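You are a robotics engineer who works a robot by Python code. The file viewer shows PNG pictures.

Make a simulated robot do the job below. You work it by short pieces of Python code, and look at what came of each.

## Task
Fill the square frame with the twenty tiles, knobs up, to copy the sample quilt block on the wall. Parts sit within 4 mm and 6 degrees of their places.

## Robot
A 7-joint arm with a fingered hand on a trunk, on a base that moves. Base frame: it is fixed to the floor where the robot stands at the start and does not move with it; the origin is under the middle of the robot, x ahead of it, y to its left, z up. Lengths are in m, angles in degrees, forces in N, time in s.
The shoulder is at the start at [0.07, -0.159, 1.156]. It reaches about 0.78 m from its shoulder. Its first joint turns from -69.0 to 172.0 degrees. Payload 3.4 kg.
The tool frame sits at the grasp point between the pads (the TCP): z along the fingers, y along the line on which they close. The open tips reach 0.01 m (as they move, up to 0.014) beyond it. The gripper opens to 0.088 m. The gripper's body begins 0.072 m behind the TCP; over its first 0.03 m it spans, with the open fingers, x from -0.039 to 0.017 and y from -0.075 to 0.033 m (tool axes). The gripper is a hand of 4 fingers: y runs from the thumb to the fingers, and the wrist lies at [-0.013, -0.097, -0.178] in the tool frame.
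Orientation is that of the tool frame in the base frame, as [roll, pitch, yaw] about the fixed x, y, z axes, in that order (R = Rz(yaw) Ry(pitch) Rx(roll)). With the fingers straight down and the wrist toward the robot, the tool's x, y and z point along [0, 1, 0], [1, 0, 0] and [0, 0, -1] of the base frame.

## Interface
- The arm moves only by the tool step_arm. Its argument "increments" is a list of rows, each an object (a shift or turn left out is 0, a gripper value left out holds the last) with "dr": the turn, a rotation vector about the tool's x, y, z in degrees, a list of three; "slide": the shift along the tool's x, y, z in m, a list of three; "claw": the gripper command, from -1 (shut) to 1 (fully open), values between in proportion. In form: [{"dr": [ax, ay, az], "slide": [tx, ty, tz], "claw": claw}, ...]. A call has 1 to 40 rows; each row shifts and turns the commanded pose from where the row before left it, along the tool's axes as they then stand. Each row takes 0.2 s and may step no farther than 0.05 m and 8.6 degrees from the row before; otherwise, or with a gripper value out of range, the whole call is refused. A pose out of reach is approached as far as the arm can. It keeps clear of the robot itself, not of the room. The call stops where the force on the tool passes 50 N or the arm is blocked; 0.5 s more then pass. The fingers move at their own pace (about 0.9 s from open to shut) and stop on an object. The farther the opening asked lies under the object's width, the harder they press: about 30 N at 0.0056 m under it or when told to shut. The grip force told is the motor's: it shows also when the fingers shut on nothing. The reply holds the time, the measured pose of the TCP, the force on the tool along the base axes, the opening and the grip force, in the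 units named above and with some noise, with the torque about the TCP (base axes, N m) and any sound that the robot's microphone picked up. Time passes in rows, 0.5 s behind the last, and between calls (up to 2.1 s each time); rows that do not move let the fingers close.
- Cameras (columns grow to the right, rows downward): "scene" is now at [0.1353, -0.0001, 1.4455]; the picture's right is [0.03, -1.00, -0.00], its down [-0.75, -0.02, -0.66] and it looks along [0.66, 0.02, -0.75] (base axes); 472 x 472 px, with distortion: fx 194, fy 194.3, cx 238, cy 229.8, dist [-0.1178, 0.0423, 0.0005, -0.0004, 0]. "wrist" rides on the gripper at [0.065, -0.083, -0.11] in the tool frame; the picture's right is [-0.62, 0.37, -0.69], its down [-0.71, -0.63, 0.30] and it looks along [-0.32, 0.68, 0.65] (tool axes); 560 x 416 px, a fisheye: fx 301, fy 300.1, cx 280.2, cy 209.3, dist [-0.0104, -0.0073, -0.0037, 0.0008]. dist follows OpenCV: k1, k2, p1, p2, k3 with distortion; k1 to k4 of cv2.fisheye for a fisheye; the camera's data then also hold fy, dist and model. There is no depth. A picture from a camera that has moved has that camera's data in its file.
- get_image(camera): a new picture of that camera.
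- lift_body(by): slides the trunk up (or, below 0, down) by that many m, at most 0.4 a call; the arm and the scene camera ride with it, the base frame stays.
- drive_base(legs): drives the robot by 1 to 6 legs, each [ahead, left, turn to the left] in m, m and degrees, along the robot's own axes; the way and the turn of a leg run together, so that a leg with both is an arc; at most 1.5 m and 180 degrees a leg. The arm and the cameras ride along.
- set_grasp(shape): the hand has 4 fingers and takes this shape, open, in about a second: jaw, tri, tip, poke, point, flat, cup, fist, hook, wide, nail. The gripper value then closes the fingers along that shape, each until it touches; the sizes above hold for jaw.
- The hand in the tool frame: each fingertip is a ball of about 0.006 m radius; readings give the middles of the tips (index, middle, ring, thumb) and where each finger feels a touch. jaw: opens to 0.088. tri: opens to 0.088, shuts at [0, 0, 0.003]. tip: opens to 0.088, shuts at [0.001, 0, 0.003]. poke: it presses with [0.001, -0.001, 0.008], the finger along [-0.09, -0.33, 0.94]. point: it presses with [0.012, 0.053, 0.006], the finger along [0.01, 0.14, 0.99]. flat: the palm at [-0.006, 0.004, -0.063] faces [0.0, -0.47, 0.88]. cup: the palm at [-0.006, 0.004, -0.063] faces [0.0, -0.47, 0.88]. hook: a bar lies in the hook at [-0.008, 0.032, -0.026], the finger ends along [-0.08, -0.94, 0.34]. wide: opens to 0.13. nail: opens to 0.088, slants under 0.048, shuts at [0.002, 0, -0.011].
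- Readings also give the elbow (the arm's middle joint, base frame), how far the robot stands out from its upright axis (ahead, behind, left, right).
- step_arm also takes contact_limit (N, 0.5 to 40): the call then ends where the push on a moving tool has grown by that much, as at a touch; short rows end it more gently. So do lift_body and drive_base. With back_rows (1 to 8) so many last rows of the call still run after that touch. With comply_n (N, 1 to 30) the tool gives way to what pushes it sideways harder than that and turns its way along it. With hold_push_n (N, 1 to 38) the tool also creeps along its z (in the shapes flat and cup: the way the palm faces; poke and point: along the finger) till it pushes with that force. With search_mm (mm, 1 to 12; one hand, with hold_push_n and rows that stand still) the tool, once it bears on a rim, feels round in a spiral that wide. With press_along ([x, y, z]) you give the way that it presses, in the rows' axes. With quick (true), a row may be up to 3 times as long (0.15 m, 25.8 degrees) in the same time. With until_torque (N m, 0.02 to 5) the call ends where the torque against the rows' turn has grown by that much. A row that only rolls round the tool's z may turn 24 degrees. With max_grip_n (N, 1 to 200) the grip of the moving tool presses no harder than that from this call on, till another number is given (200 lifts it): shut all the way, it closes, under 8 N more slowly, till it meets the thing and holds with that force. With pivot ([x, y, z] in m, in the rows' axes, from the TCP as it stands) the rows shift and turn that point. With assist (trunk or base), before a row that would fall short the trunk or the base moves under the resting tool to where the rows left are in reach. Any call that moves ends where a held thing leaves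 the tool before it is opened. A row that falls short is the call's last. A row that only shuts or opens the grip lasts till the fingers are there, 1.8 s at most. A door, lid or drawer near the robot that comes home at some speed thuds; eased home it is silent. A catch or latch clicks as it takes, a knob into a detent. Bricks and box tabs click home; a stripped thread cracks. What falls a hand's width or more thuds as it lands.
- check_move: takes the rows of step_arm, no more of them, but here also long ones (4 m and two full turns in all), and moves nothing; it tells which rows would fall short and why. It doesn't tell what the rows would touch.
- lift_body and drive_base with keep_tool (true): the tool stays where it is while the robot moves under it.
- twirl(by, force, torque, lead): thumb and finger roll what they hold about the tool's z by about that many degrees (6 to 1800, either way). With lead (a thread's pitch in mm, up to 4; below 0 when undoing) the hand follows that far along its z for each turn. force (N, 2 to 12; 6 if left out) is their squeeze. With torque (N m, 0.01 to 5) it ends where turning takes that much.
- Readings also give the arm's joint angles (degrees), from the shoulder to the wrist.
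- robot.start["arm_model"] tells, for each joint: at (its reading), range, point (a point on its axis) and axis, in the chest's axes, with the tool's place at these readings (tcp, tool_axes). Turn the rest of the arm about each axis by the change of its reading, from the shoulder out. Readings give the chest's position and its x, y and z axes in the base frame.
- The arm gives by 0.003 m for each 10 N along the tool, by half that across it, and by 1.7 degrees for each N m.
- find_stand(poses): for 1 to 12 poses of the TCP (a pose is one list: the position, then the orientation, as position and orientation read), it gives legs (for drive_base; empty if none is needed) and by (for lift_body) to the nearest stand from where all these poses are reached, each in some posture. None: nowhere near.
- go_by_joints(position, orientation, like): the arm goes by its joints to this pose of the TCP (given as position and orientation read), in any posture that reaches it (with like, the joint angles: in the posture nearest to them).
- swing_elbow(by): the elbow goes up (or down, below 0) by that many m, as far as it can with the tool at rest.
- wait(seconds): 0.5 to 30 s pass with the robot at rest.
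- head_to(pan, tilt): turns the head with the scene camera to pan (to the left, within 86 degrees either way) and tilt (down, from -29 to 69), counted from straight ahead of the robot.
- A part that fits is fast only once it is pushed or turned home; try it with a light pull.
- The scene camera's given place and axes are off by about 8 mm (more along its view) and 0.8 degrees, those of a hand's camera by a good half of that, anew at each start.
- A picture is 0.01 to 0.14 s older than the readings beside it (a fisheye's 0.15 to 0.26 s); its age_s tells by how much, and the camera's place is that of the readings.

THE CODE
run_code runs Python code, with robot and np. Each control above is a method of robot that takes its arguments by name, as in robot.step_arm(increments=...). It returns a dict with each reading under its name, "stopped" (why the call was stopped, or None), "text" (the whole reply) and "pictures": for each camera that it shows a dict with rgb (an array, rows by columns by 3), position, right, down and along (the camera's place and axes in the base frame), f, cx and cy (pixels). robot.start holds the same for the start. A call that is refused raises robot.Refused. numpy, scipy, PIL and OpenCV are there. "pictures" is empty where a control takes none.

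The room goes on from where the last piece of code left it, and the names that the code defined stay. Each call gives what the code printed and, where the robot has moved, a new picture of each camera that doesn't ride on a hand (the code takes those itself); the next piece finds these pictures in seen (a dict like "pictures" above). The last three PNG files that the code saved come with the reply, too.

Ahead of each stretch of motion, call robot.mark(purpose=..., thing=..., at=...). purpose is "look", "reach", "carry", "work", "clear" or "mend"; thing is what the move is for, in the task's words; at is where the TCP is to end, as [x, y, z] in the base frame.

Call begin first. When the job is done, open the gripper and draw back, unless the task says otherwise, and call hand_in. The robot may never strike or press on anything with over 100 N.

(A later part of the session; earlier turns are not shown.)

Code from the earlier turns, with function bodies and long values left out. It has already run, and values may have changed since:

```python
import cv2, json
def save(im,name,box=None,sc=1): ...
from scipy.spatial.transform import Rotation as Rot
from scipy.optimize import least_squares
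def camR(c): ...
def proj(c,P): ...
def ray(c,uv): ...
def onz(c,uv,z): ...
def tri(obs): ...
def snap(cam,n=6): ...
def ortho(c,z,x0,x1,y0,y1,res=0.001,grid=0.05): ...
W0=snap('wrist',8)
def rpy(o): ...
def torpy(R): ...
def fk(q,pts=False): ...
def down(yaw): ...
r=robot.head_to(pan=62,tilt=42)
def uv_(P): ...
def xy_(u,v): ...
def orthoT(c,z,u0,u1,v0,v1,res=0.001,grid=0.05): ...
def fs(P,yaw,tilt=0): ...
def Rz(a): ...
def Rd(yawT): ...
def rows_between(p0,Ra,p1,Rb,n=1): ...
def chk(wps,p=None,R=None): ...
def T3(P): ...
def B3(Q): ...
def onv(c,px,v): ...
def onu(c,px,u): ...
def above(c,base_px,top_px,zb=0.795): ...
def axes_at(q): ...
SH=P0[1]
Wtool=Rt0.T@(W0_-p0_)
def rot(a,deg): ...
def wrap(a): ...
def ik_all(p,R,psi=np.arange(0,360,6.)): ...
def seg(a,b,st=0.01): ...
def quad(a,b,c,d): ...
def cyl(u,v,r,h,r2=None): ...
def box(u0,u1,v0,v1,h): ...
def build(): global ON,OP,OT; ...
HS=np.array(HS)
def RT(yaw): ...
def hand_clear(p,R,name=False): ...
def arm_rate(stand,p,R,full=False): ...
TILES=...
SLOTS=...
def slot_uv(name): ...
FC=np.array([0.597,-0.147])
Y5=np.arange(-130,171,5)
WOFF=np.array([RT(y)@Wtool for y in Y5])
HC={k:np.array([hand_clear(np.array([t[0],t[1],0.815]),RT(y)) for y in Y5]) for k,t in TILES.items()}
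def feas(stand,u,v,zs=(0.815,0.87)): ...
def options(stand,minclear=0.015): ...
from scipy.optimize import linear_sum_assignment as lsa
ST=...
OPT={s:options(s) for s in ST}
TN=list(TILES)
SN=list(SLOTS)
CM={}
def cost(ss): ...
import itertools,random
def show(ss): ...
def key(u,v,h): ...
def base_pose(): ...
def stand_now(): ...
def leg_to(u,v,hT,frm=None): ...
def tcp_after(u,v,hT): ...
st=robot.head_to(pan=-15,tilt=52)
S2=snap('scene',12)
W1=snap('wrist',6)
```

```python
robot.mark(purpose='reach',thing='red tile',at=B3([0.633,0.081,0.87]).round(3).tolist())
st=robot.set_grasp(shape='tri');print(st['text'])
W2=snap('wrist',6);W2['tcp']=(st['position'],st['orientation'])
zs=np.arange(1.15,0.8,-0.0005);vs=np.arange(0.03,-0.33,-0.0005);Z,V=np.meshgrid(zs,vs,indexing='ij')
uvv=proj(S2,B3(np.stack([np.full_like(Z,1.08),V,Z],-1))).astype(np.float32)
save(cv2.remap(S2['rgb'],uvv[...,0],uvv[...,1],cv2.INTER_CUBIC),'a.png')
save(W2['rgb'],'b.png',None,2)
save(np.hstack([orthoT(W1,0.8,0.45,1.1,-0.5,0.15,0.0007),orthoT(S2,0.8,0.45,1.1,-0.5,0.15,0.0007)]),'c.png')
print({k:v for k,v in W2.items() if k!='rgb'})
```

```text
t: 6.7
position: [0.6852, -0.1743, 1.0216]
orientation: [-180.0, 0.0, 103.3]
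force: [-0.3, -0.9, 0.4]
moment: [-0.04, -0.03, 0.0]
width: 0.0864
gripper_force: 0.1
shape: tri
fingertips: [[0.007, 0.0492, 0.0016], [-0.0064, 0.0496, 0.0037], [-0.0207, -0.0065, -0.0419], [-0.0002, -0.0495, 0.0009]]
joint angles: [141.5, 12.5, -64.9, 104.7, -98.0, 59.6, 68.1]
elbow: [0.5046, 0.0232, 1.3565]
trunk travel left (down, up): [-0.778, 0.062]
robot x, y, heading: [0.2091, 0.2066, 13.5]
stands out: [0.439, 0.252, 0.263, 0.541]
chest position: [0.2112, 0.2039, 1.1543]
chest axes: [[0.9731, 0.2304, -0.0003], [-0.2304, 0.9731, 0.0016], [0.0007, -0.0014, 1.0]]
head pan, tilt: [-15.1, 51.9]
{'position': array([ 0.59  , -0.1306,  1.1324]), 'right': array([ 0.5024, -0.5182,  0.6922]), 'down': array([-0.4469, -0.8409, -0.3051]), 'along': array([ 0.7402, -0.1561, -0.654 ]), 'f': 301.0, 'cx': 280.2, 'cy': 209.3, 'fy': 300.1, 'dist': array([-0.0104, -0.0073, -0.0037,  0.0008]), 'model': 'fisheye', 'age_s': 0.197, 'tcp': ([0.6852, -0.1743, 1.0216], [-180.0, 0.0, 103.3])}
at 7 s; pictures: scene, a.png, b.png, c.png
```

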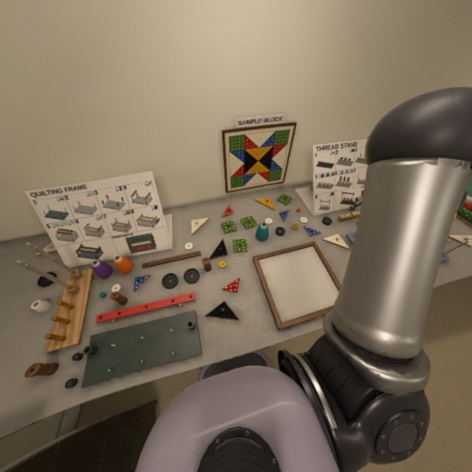

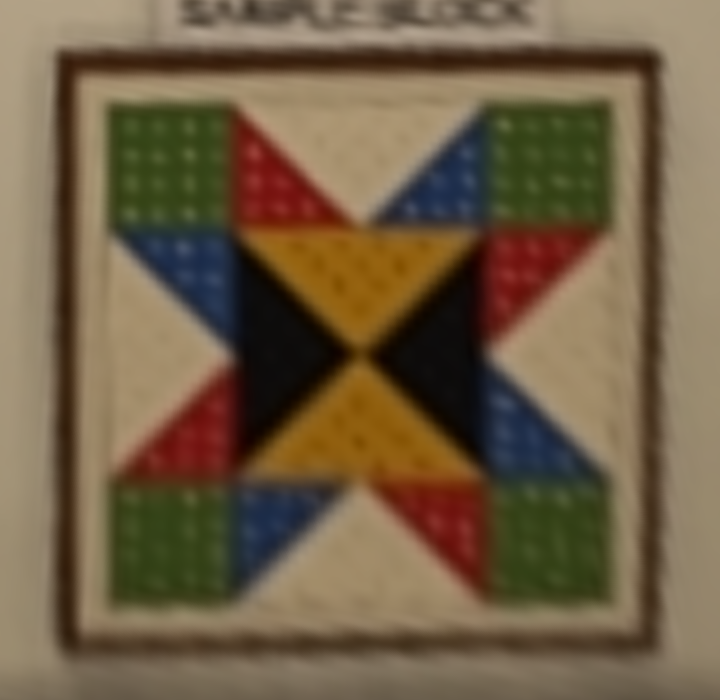

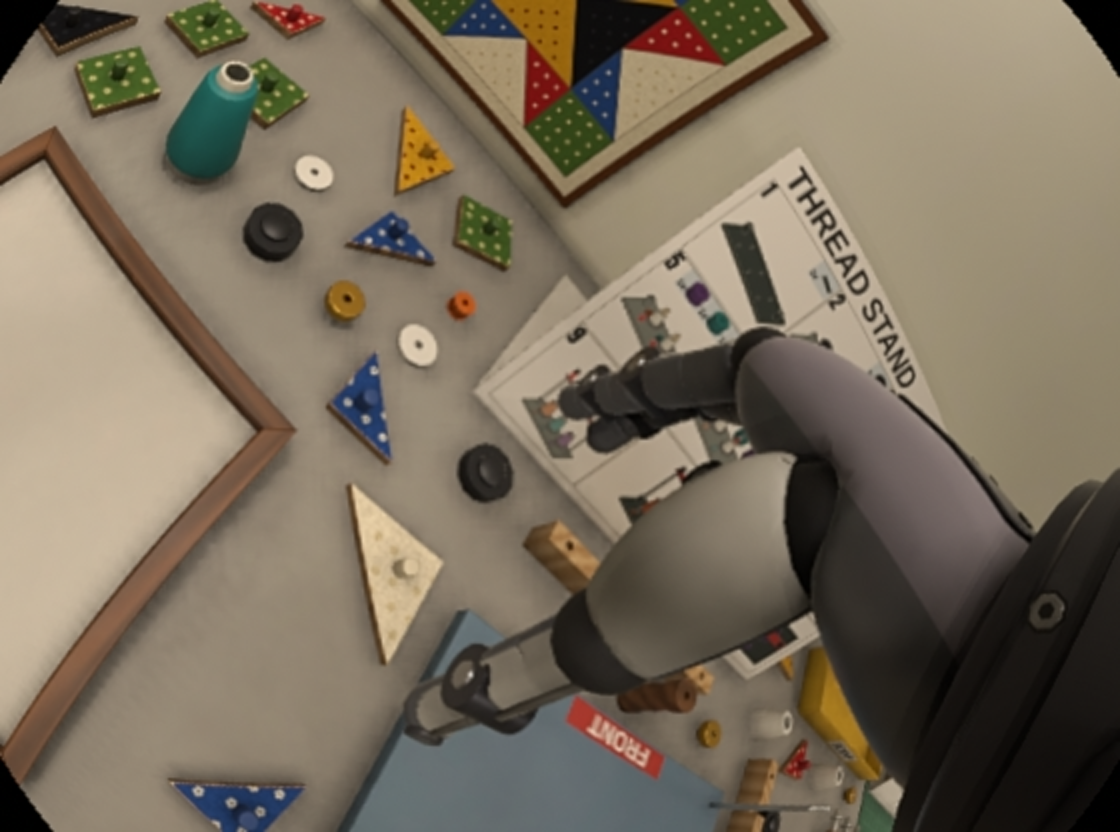

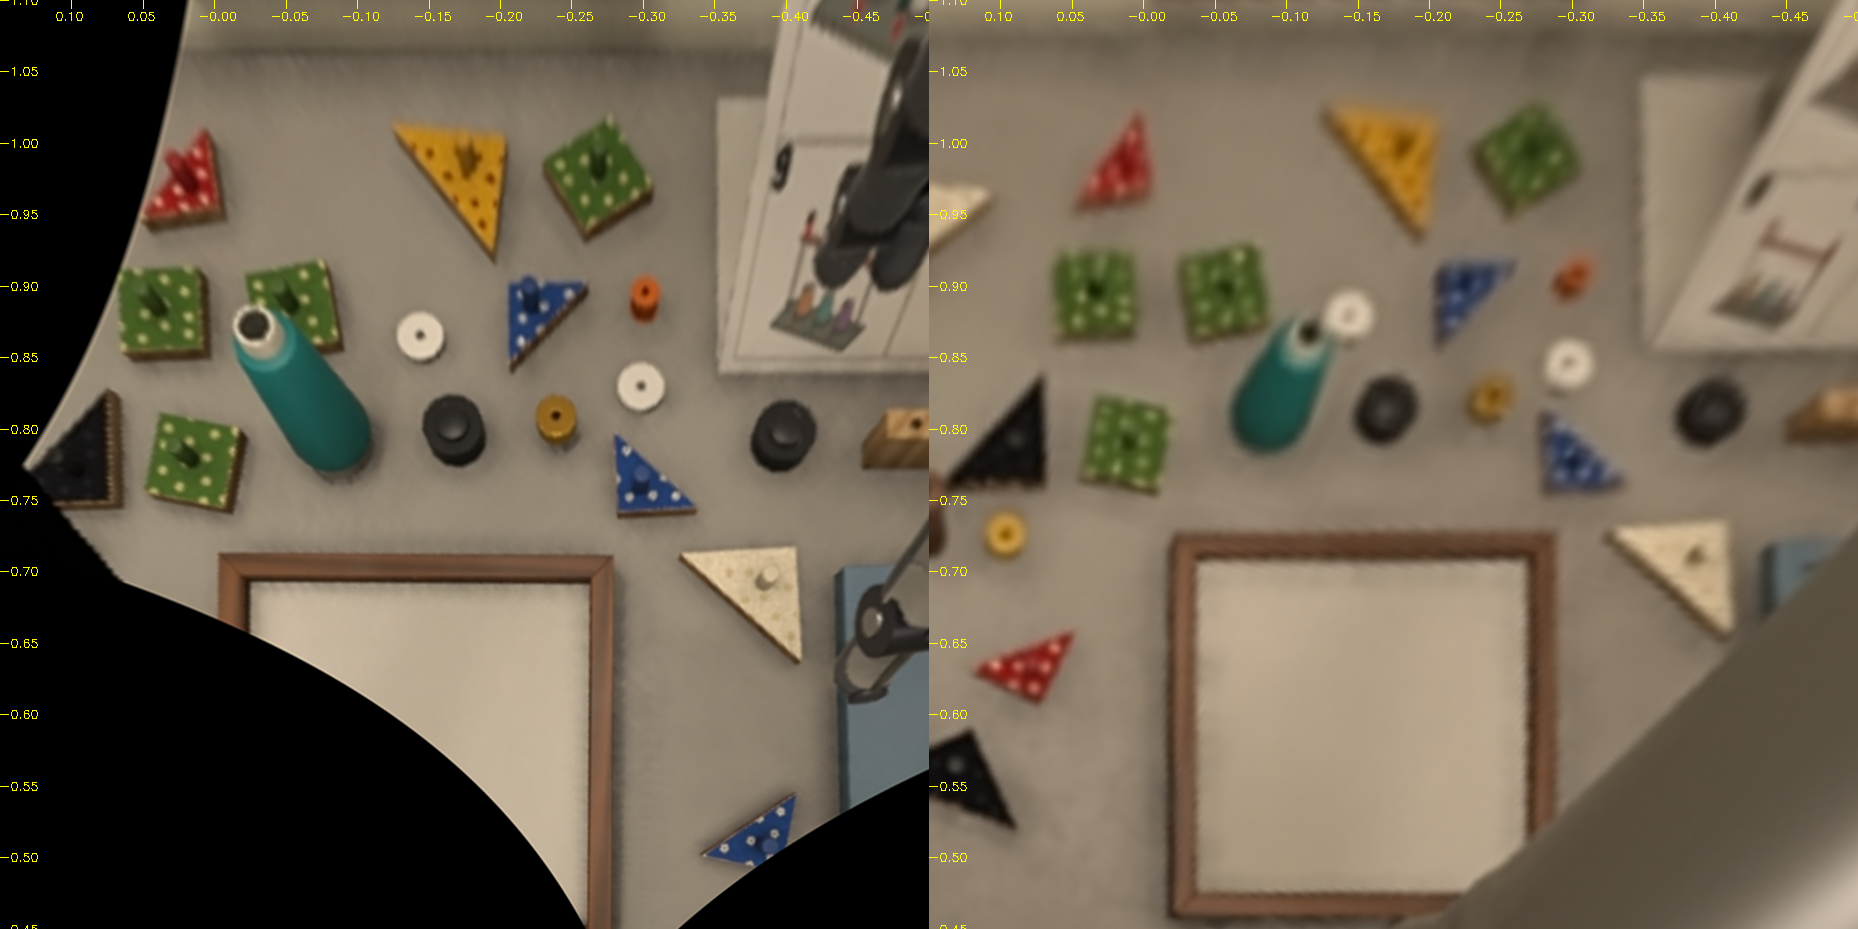

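```python
from scipy.spatial.transform import Slerp
from scipy.interpolate import PchipInterpolator
RBT=Rz(13.4)
def pose_now():
    return RBT.T@np.array(st['position']),RBT.T@rpy(st['orientation'])
def yaw_of(R): return np.degrees(np.arctan2(R[1,1],R[0,1]))
CLAW=[1.0]
def plan(wps,claw=None,vmax=0.04,wmax=7.5,rad=0.03,frm=None,clawspan=(0,0.8),ease=(0.35,0.3)):
    """wps: list of (p,R) in table frame -> rows (rounded corners, eased ends)"""
    p,R=pose_now() if frm is None else frm
    Ps=[np.array(p,float)]+[np.array(w[0],float) for w in wps];Rs=[R]+[w[1] for w in wps]
    Rr=Rot.from_matrix(np.array(Rs))
    L=[max(np.linalg.norm(Ps[i+1]-Ps[i]),np.degrees((Rr[i].inv()*Rr[i+1]).magnitude())*vmax/wmax,1e-5) for i in range(len(wps))]
    s=np.r_[0,np.cumsum(L)];ss=np.linspace(0,s[-1],600);Pa=np.array(Ps)
    P=np.stack([np.interp(ss,s,Pa[:,k]) for k in range(3)],1);S=ss.copy()
    for i in range(1,len(s)-1):
        d=min(rad,0.45*L[i-1],0.45*L[i]);m=np.abs(ss-s[i])<d;t=((ss[m]-s[i]+d)/(2*d))[:,None]
        a=Pa[i]+(Pa[i-1]-Pa[i])*d/L[i-1];b=Pa[i]+(Pa[i+1]-Pa[i])*d/L[i];P[m]=(1-t)**2*a+2*t*(1-t)*Pa[i]+t*t*b
    RR=Slerp(s,Rr)(np.clip(S,0,s[-1]))
    dl=np.maximum(np.linalg.norm(np.diff(P,axis=0),axis=1),np.degrees((RR[:-1].inv()*RR[1:]).magnitude())*vmax/wmax);c=np.r_[0,np.cumsum(dl)]
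    n=1
    while True:
        w=np.minimum(1,np.minimum(ease[0]+0.35*np.arange(n),ease[1]+0.3*np.arange(n)[::-1]))
        if w.sum()*vmax>=c[-1]: break
        n+=1
    cc=np.cumsum(w)/w.sum()*c[-1];sv=np.clip(np.interp(cc,c,ss),0,s[-1])
    Pn=np.stack([np.interp(sv,ss,P[:,k]) for k in range(3)],1);Rn=Slerp(s,Rr)(sv).as_matrix()
    rows=[];pp,Rp=Ps[0],Rs[0]
    for i in range(n):
        row={'slide':(Rp.T@(Pn[i]-pp)).round(6).tolist(),'dr':Rot.from_matrix(Rp.T@Rn[i]).as_rotvec(degrees=True).round(4).tolist()}
        if claw is not None:
            f=np.clip(((i+1)/n-clawspan[0])/(clawspan[1]-clawspan[0]),0,1);row['claw']=float(CLAW[0]+(claw-CLAW[0])*f)
        rows.append(row);pp,Rp=Pn[i],Rn[i]
    return rows,Pn,Rn
def brief(s=None):
    s=st if s is None else s
    p=RBT.T@np.array(s['position']);R=RBT.T@rpy(s['orientation'])
    print('t',s['t'],'p',p,'yaw %.2f'%yaw_of(R),'z',R[:,2].round(3),'F',s['force'],'w',s['width'],'g',s['gripper_force'],'q',s['joint angles'],'STOP' if s['stopped'] else '',s['stopped'] or '')
    std={'stopped','text','t','position','orientation','force','moment','width','gripper_force','shape','fingertips','joint angles','elbow','trunk travel left (down, up)','robot x, y, heading','stands out','chest position','chest axes','head pan, tilt','pictures'}
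    ex={k:v for k,v in s.items() if k not in std}
    if ex: print('   ',ex)
def go(wps,claw=None,dry=False,minclear=0.004,step=None,extra=(),**kw):
    global st
    rows,Pn,Rn=plan(wps,claw,**kw)
    cl=min((hand_clear(p,R,True) for p,R in zip(Pn,Rn)),key=lambda a:a[0])
    e=robot.check_move(increments=rows[:40]).get('would fall short')
    if dry or e or cl[0]<minclear or len(rows)>40:
        print('rows',len(rows),'clear',cl,'short',e)
        if dry: return
        raise RuntimeError('not moved')
    st=robot.step_arm(increments=rows+list(extra),**(step or {}))
    if claw is not None: CLAW[0]=claw
    brief()
    return st
def mark(purpose,thing,pT): robot.mark(purpose=purpose,thing=thing,at=B3(pT).round(4).tolist())
def cw(w): return 2*w/0.0864-1
HS=HS[[i for i in range(len(HS)) if i!=2]]
VIEWS=[W0,W2]
def look(n=5):
    c=snap('wrist',n);c['tcp']=(st['position'],st['orientation']);c['tips']=st['fingertips'];c['t']=st['t'];VIEWS.append(c);return c
wp1=(np.array([0.655,-0.19,0.95]),RT(15));wp2=(np.array([0.66,-0.04,0.90]),RT(32));wp3=(np.array([0.633,0.081,0.86]),RT(45))
go([wp1,wp2,wp3],dry=True)
mark('reach','red tile',[0.633,0.081,0.815])
go([wp1],claw=cw(0.06));a=look()
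go([wp2],claw=cw(0.036));b=look()
print(st['fingertips'])
save(a['rgb'],'a.png',None,2);save(b['rgb'],'b.png',None,2)
```

```text
rows 14 clear (np.float64(0.058), np.str_('spools'), 7) short None
t 9.3 p [ 0.6532 -0.1897  0.9527] yaw 15.00 z [-0.002 -0.    -1.   ] F [-0.2, 0.2, -1.3] w 0.0602 g 0.0 q [139.8, 3.0, -46.4, 122.1, -83.6, 52.9, 47.2]  
    {"joints allow a turn about the tool's z of": [260.0, -200.0]}
t 11.1 p [ 0.6596 -0.0391  0.8982] yaw 31.60 z [-0.002  0.003 -1.   ] F [0.6, -0.6, 0.0] w 0.0369 g 0.1 q [136.3, -8.4, -24.2, 130.7, -65.2, 50.0, 30.6]  
    {"joints allow a turn about the tool's z of": [30.0, -150.0]}
[[0.0074, 0.0241, 0.0036], [-0.0075, 0.0248, 0.0028], [-0.0211, -0.0059, -0.0472], [-0.0002, -0.0247, 0.0023]]
at 11 s; pictures: scene, a.png, b.png
```

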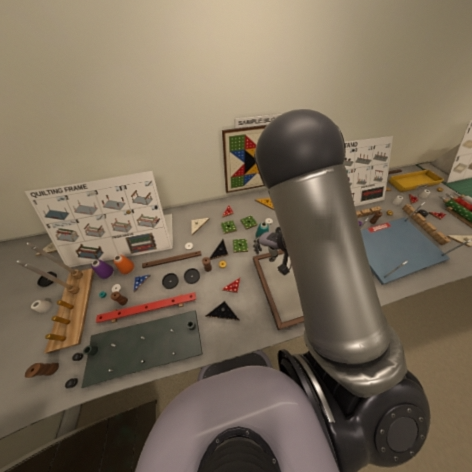

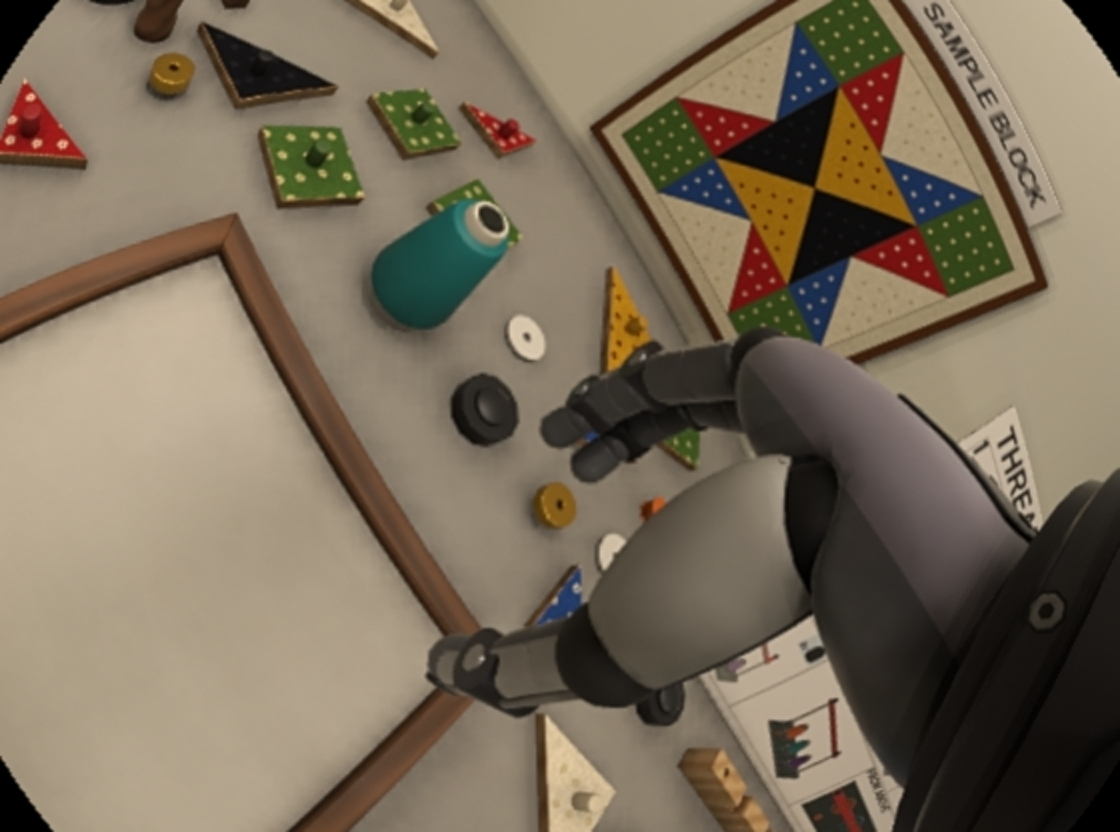

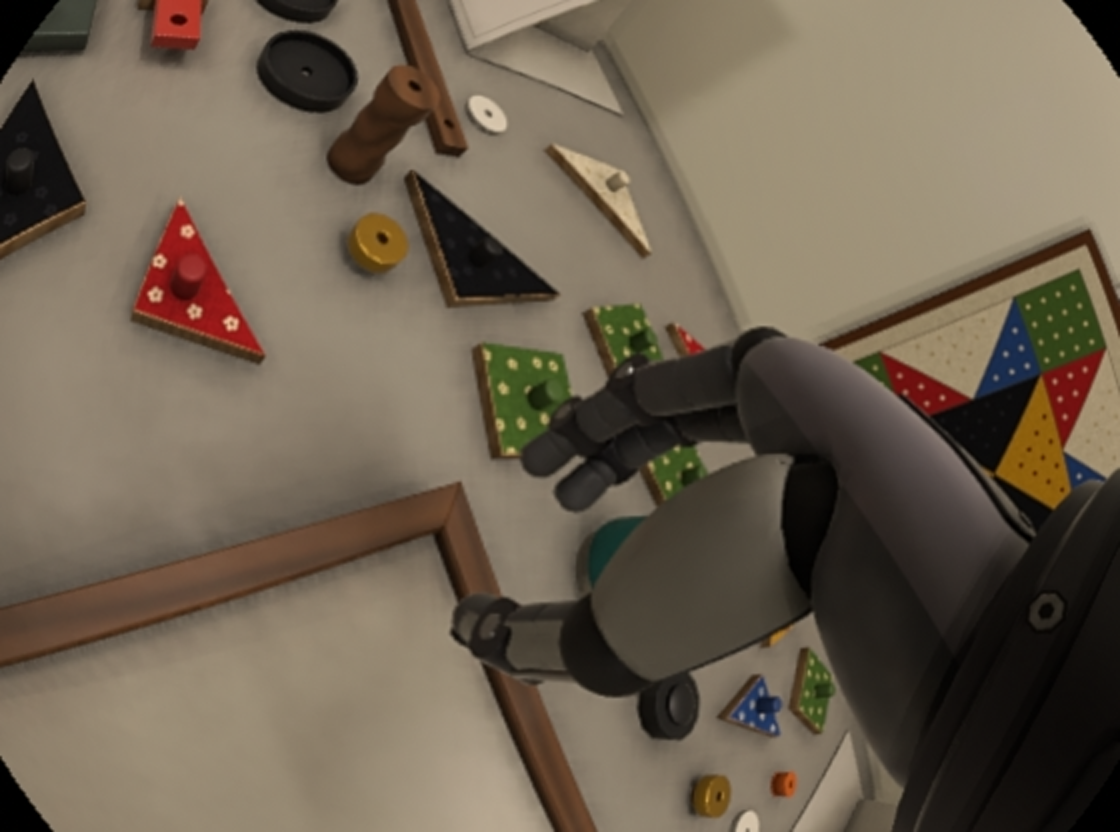

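```python
ps=[robot.get_image(camera='wrist')['pictures']['wrist'] for i in range(6)]
print(np.array([q['position'] for q in ps]),np.array([q['along'] for q in ps]),[q['age_s'] for q in ps])
print('img noise',np.std([q['rgb'].astype(float) for q in ps],0).mean())
for c in VIEWS[1:]:
    R=rpy(c['tcp'][1]);print(R.T@(c['position']-c['tcp'][0]),Rot.from_matrix(R.T@camR(c)).as_rotvec(degrees=True))
save(VIEWS[3]['rgb'],'a.png',(50,80,170,200),9)
save(VIEWS[3]['rgb'],'b.png',(190,150,330,340),6)
save(VIEWS[2]['rgb'],'c.png',(60,0,240,150),7)
```

```text
[[0.5475 0.102  1.0091]
 [0.5475 0.102  1.0091]
 [0.5475 0.102  1.0091]
 [0.5475 0.102  1.0091]
 [0.5475 0.102  1.0091]
 [0.5475 0.102  1.0091]] [[ 0.7086  0.2571 -0.6571]
 [ 0.7086  0.2571 -0.6571]
 [ 0.7086  0.2571 -0.6571]
 [ 0.7086  0.2571 -0.6571]
 [ 0.7086  0.2571 -0.6571]
 [ 0.7086  0.2571 -0.6571]] [0.191, 0.191, 0.191, 0.191, 0.191, 0.191]
img noise 2.9489362575180134
[ 0.0644 -0.0826 -0.1108] [-44.8666  43.7688 128.3686]
[ 0.0643 -0.0824 -0.1101] [-45.0977  43.5508 128.5487]
[ 0.0643 -0.082  -0.1107] [-44.7383  43.6333 128.4354]
at 11 s; pictures: a.png, b.png, c.png
```

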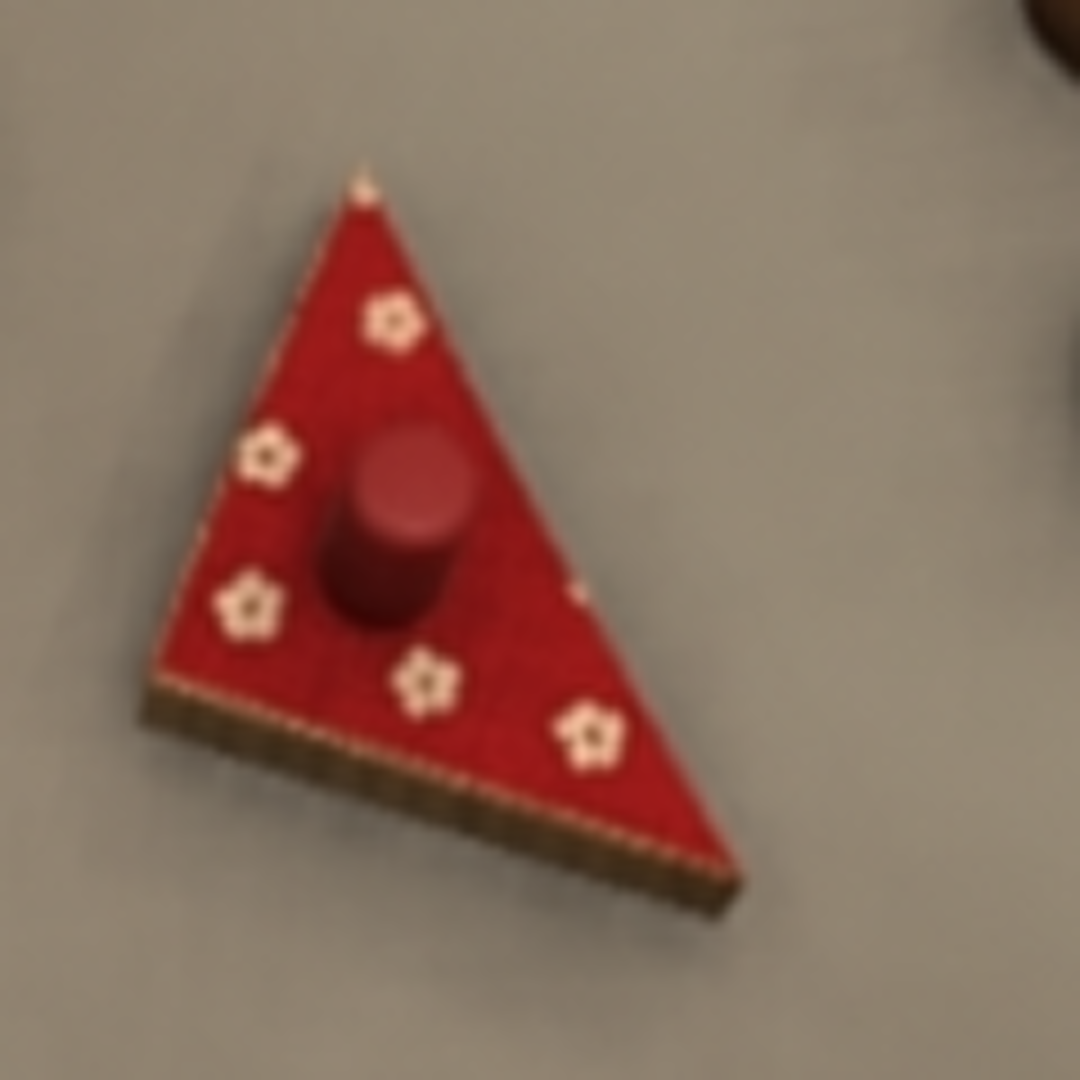

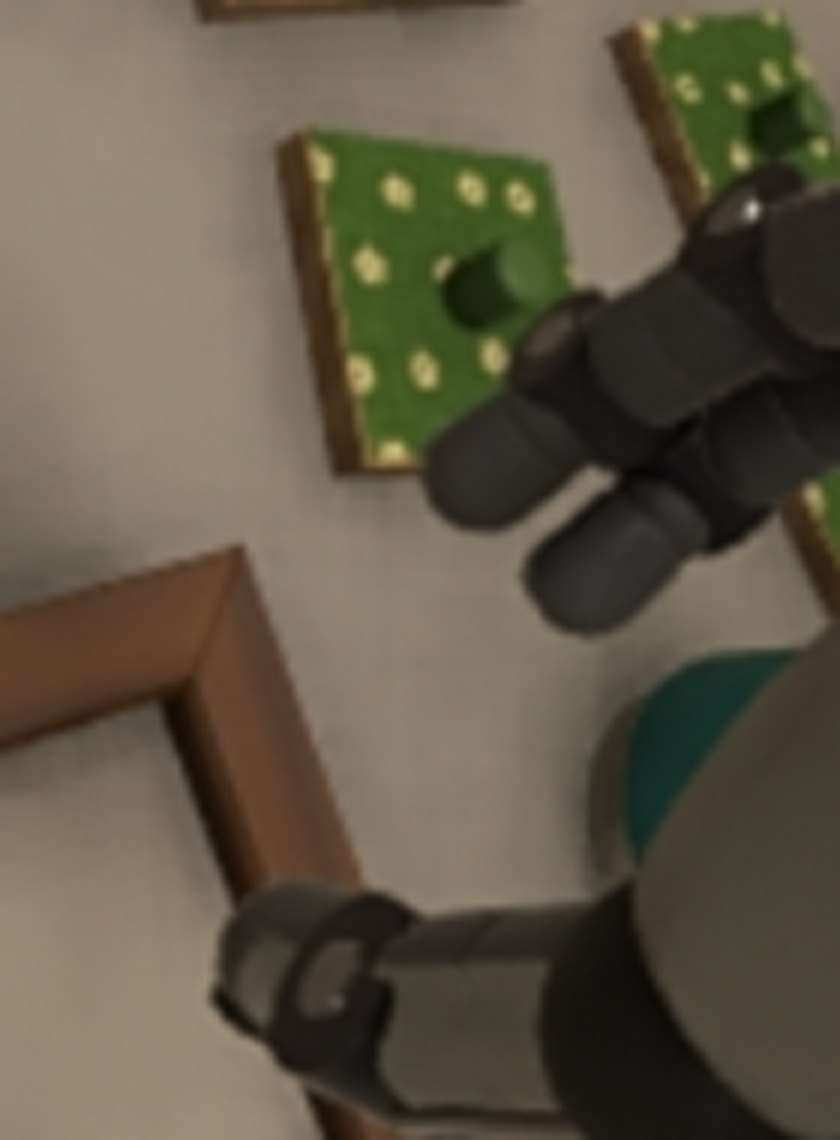

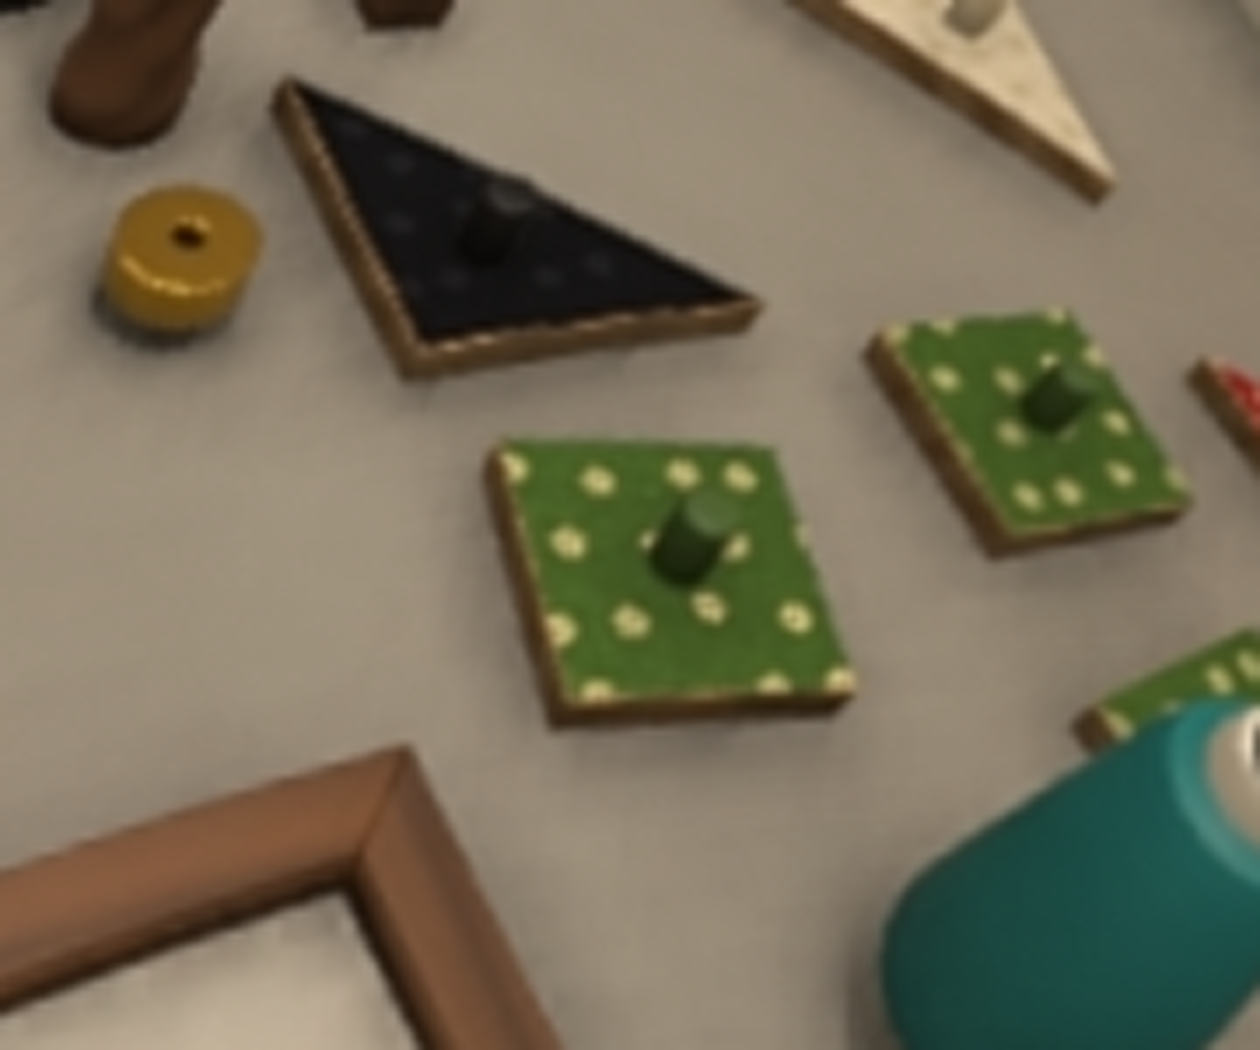

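```python
def px(x,y,s=2,o=(0,0)): return (o[0]+(x+.5)/s-.5,o[1]+(y+.5)/s-.5)
c7=lambda x,y:px(x,y,7,(60,0)); c6=lambda x,y:px(x,y,6,(190,150)); c9=lambda x,y:px(x,y,9,(50,80))
PT={'fTL':{1:px(54,127),2:c7(410,744),3:c6(241,544)},'fTLi':{1:px(47,156),2:c7(355,858),3:c6(182,690)},
'wA':{1:px(314,172),2:px(527,337)},'wB':{1:px(418,344),3:px(746,828)},'gold':{1:px(346,298),2:px(560,505),3:px(717,796)},'orange':{1:px(464,303),3:px(790,782)},
'teal':{1:px(236,72),2:px(490,217)},'gold2':{2:c7(188,236),3:px(383,238)},
'b2a':{1:px(374,353),2:px(579,565)},'c2a':{0:px(336,17),1:px(353,484),2:px(543,713)},'c2b':{0:px(395,59),1:px(443,563),2:px(616,793)},'c2c':{0:px(361,94),1:px(385,661)},
'r1a':{2:px(25,79),3:c9(362,160)},'r1b':{2:px(87,161),3:c9(748,880)},
'k2a':{2:c7(288,76),3:px(413,171)},'k2b':{1:px(137,18),2:c7(764,299),3:px(560,293)},'k2c':{1:px(54,49),2:c7(416,350),3:px(455,298)},
'g1a':{1:px(76,64),2:c7(499,438),3:c6(305,127)},'g1b':{1:px(140,46),2:c7(775,446),3:c6(549,161)},'g1c':{1:px(160,90),2:c7(857,691)},'g1d':{1:px(93,109),2:c7(562,707),3:c6(365,468)},
'g2a':{2:c7(884,330),3:c6(637,20)},'g2b':{2:c7(1068,310),3:c6(783,9)},
'b3a':{0:px(213,114),1:px(168,779)},'b3b':{0:px(303,137),1:px(304,784)},'sTR':{1:px(829,40),2:px(1046,286)},'sTL':{3:px(1090,230)},'brd':{1:px(800,148),2:px(1015,407)},'blk':{0:px(421,31),1:px(488,474)}}
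PT={k:v for k,v in PT.items() if len(v)>1}
def corr(c,x):
    d=dict(c);R=camR(c);d['position']=c['position']+R@x[:3];R=R@Rot.from_rotvec(x[3:6]).as_matrix();d['right'],d['down'],d['along']=R.T;return d
names=list(PT);X0=np.array([tri([(VIEWS[i],p) for i,p in PT[n].items()])[0] for n in names])
def res(x):
    cs=[corr(c,x[:6]) for c in VIEWS];X=x[6:].reshape(-1,3)
    return np.concatenate([proj(cs[i],X[j])-p for j,n in enumerate(names) for i,p in PT[n].items()]+[x[:3]/0.004*0.5,x[3:6]/0.008*0.5])
x0=np.r_[np.zeros(6),X0.ravel()];print(np.sqrt(np.mean(res(x0)**2)))
sol=least_squares(res,x0,loss='soft_l1',x_scale=0.001);print(np.sqrt(np.mean(sol.fun**2)),sol.x[:3]*1000,np.degrees(sol.x[3:6]))
cov=np.linalg.inv(sol.jac.T@sol.jac)*0.25;print(np.sqrt(np.diag(cov))[:6]*[1000,1000,1000,57,57,57])
for n,X in zip(names,sol.x[6:].reshape(-1,3)): print(n,T3(X))
CAL=sol.x[:6].copy()
```

```text
0.4871550085457839
0.46171797448328133 [-0.5656  3.1581 -2.0249] [ 0.0283 -0.0649  0.0766]
[3.1252 2.6339 3.4185 0.1395 0.1951 0.0799]
fTL [ 0.6997 -0.0198  0.8202]
fTLi [ 0.6855 -0.0352  0.8167]
wA [ 0.8529 -0.148   0.8094]
wB [ 0.8253 -0.2985  0.8014]
gold [ 0.7938 -0.2414  0.8138]
orange [ 0.8811 -0.3009  0.8097]
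teal [ 0.7828 -0.0892  0.8873]
gold2 [0.7055 0.0949 0.8128]
b2a [ 0.7832 -0.28    0.8121]
c2a [ 0.7046 -0.3259  0.8087]
c2b [ 0.7052 -0.4018  0.8141]
c2c [ 0.6329 -0.4064  0.8069]
r1a [0.6161 0.1233 0.8029]
r1b [0.641  0.0475 0.8039]
k2a [0.7435 0.1443 0.8043]
k2b [0.8198 0.0669 0.8073]
k2c [0.7408 0.0651 0.8074]
g1a [0.7494 0.042  0.8061]
g1b [0.8037 0.0307 0.8072]
g1c [ 0.7843 -0.029   0.8171]
g1d [ 0.7361 -0.0136  0.8082]
g2a [0.8521 0.0603 0.8026]
g2b [0.9051 0.0612 0.805 ]
b3a [ 0.4999 -0.3386  0.8095]
b3b [ 0.5419 -0.4027  0.8079]
sTR [ 1.0518 -0.3012  1.1279]
brd [ 0.9715 -0.3513  1.0663]
blk [ 0.7799 -0.3938  0.8153]
at 11 s; pictures: none, as the robot has not moved
```

```python
go([(np.array([0.617,0.081,0.852]),RT(48))],claw=cw(0.028));a=look()
im=cv2.resize(a['rgb'],None,fx=2,fy=2,interpolation=cv2.INTER_CUBIC)
def dot(im,uv,col,s=2,r=3): cv2.circle(im,(int(round((uv[0]+.5)*s-.5)),int(round((uv[1]+.5)*s-.5))),r,col,1)
R=rpy(st['orientation'])
for t in st['fingertips']+[[0,0,0]]:
    P=np.array(st['position'])+R@t;d=np.linalg.norm(P-a['position'])
    dot(im,proj(a,P),(255,255,0),r=int(2*301*0.006/d));dot(im,proj(corr(a,CAL),P),(0,255,255),r=int(2*301*0.006/d))
save(im,'a.png');print(st['fingertips'])
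```

```text
t 12.8 p [0.6173 0.0821 0.8519] yaw 48.50 z [ 0.003 -0.002 -1.   ] F [-0.1, -1.0, 0.7] w 0.0274 g 0.0 q [132.8, -9.2, -1.4, 135.3, -46.3, 44.1, 4.7]  
    {"joints allow a turn about the tool's z of": [30.0, -100.0]}
[[0.0068, 0.0198, 0.004], [-0.0079, 0.02, 0.0031], [-0.0215, -0.0062, -0.0455], [0.0003, -0.0199, 0.0034]]
at 13 s; pictures: scene, a.png
```

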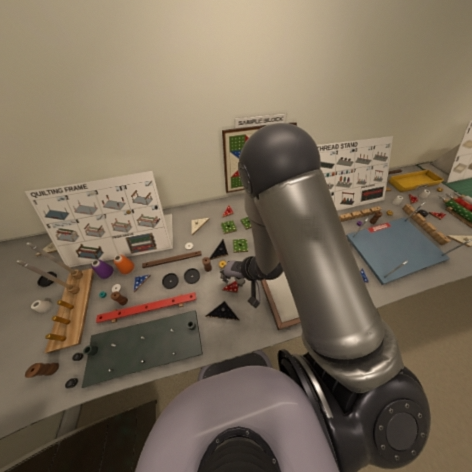

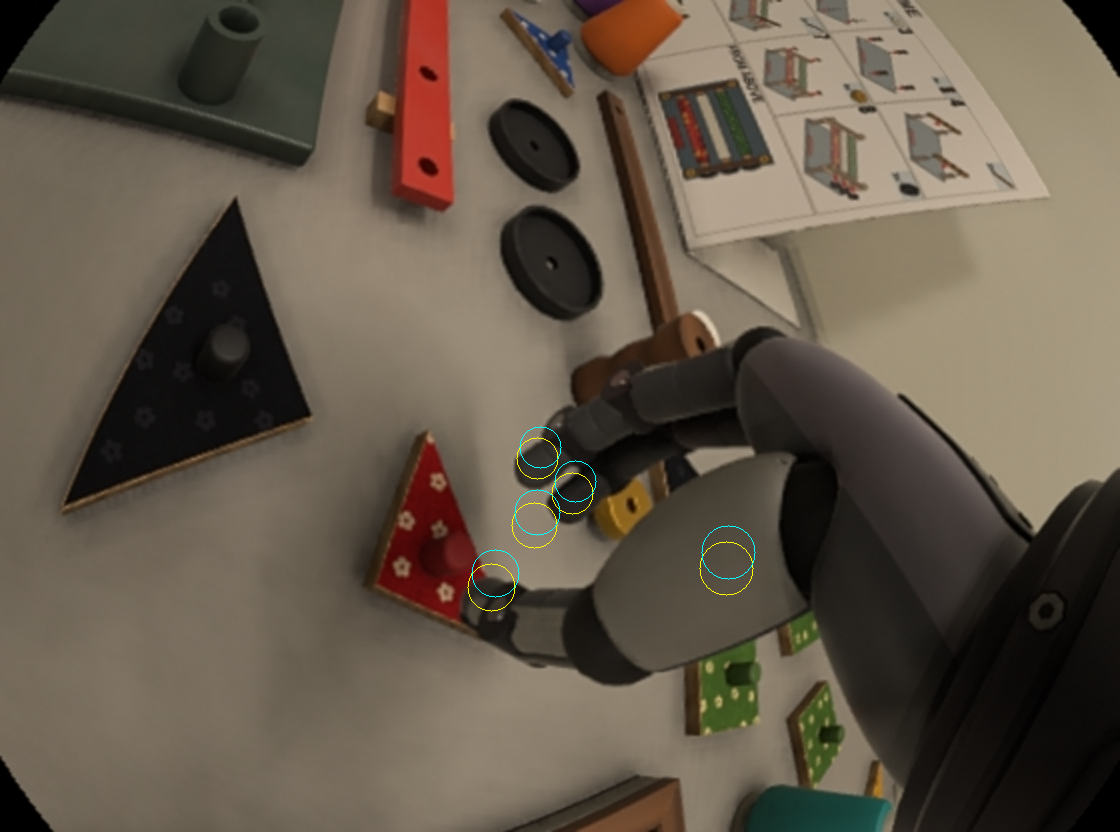

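```python
from scipy.ndimage import map_coordinates, gaussian_filter1d
def Tcam(c):
    d=dict(c);d['position']=RBT.T@c['position'];R=RBT.T@camR(c);d['right'],d['down'],d['along']=R.T;return d
def cam(i,cal=None):
    c=VIEWS[i] if isinstance(i,(int,np.integer)) else i
    return corr(Tcam(c),CAL if cal is None else cal)
G={'zt':0.807,'th':0.006,'sq':0.056,'sm':0.0555,'bg':0.0785,'zf':0.805,'zr':0.816,'in':0.232,'out':0.262,'hk':0.016}
def kind(n): return 'sq' if n.startswith('green') else 'sm' if n[:3] in('red','blu') else 'bg'
def shape(k,G=G):
    s=G[k]
    if k=='sq': return np.array([[1,1],[-1,1],[-1,-1],[1,-1]])*s/2
    h=s/np.sqrt(2);return np.array([[2*h/3,0],[-h/3,h],[-h/3,-h]])   # CCW, origin at centroid, apex on +x
def R2(a): a=np.radians(a);return np.array([[np.cos(a),-np.sin(a)],[np.sin(a),np.cos(a)]])
def poly(k,pose,z,G=G): q=shape(k,G)@R2(pose[2]).T+pose[:2];return np.c_[q,np.full(len(q),z)]
PALM=np.array([(560,238),(535,245),(512,262),(478,222),(452,192),(412,168),(385,160),(364,166),(362,215),(372,226),(335,235),(312,255),(292,290),(277,308),(277,330),(297,349),(325,345),(360,330),(402,308),(410,345),(446,385),(446,416),(560,416)],np.int32)
def handmask(c):
    if 'mask' in c: return c['mask']
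    m=np.zeros((416,560),np.uint8);cv2.fillPoly(m,[PALM],1)
    tips=c.get('tips',W2tips);nc=corr(NOMC,CALH)
    pi,pm,_,pt=[proj(nc,np.array(t)) for t in tips]
    def L(a,b,r): cv2.line(m,tuple(int(round(x)) for x in a),tuple(int(round(x)) for x in b),1,int(2*r))
    k1=np.array([315,197]) ;L(pi,pi+(k1-pi)*0.4+[0,-4],14);L(pi+(k1-pi)*0.4+[0,-4],k1,17);L(k1,(375,188),19);L(pm,(325,215),15);L((325,215),(375,210),16);L((345,240),(375,222),14)
    L(pt,pt+[2,10],17);L(pt+[2,10],(268,318),19);L((268,318),(295,318),20)
    yy,xx=np.mgrid[:416,:560];m[np.hypot(xx-280,yy-209)>322]=1;m[:2]=1;m[-2:]=1;m[:,:2]=1;m[:,-2:]=1
    c['mask']=m;return m
W2tips=[[0.007, 0.0492, 0.0016], [-0.0064, 0.0496, 0.0037], [-0.0207, -0.0065, -0.0419], [-0.0002, -0.0495, 0.0009]]
def mount_est():
    ps=[];rs=[]
    for c in VIEWS[1:]+MSAMP:
        R=rpy(c['tcp'][1]);ps.append(R.T@(c['position']-c['tcp'][0]));rs.append(R.T@camR(c))
    return np.mean(ps,0),Rot.from_matrix(np.array(rs)).mean().as_matrix(),np.std(ps,0)
MSAMP=[]
MP,MR,sd=mount_est();print(MP,sd,MR.T)
NOMC=dict(VIEWS[1]);NOMC['position']=MP;NOMC['right'],NOMC['down'],NOMC['along']=MR.T
CALH=np.array([0,-0.002,0,0,0,0.])
ims=[]
for i in(1,2,3,4):
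    c=VIEWS[i];im=cv2.resize(c['rgb'],None,fx=5,fy=5,interpolation=cv2.INTER_CUBIC)
    im=np.clip(255*(im/255.)**0.7,0,255).astype(np.uint8)
    for t in c.get('tips',W2tips):
        d=np.linalg.norm(t-MP);dot(im,proj(NOMC,np.array(t)),(255,255,0),s=5,r=int(5*301*0.006/d))
    cs,_=cv2.findContours(cv2.resize(handmask(c),None,fx=5,fy=5,interpolation=0),cv2.RETR_LIST,cv2.CHAIN_APPROX_NONE);cv2.drawContours(im,cs,-1,(0,255,0),1)
    ims.append(im[170*5:380*5,195*5:335*5])
save(np.hstack(ims[:2]),'a.png');save(np.hstack(ims[2:]),'b.png')
```

```text
[ 0.0643 -0.0826 -0.1108] [0.0001 0.0005 0.0005] [[-0.6204  0.3687 -0.6922]
 [-0.7141 -0.6304  0.3043]
 [-0.3242  0.6831  0.6544]]
at 13 s; pictures: a.png, b.png
```

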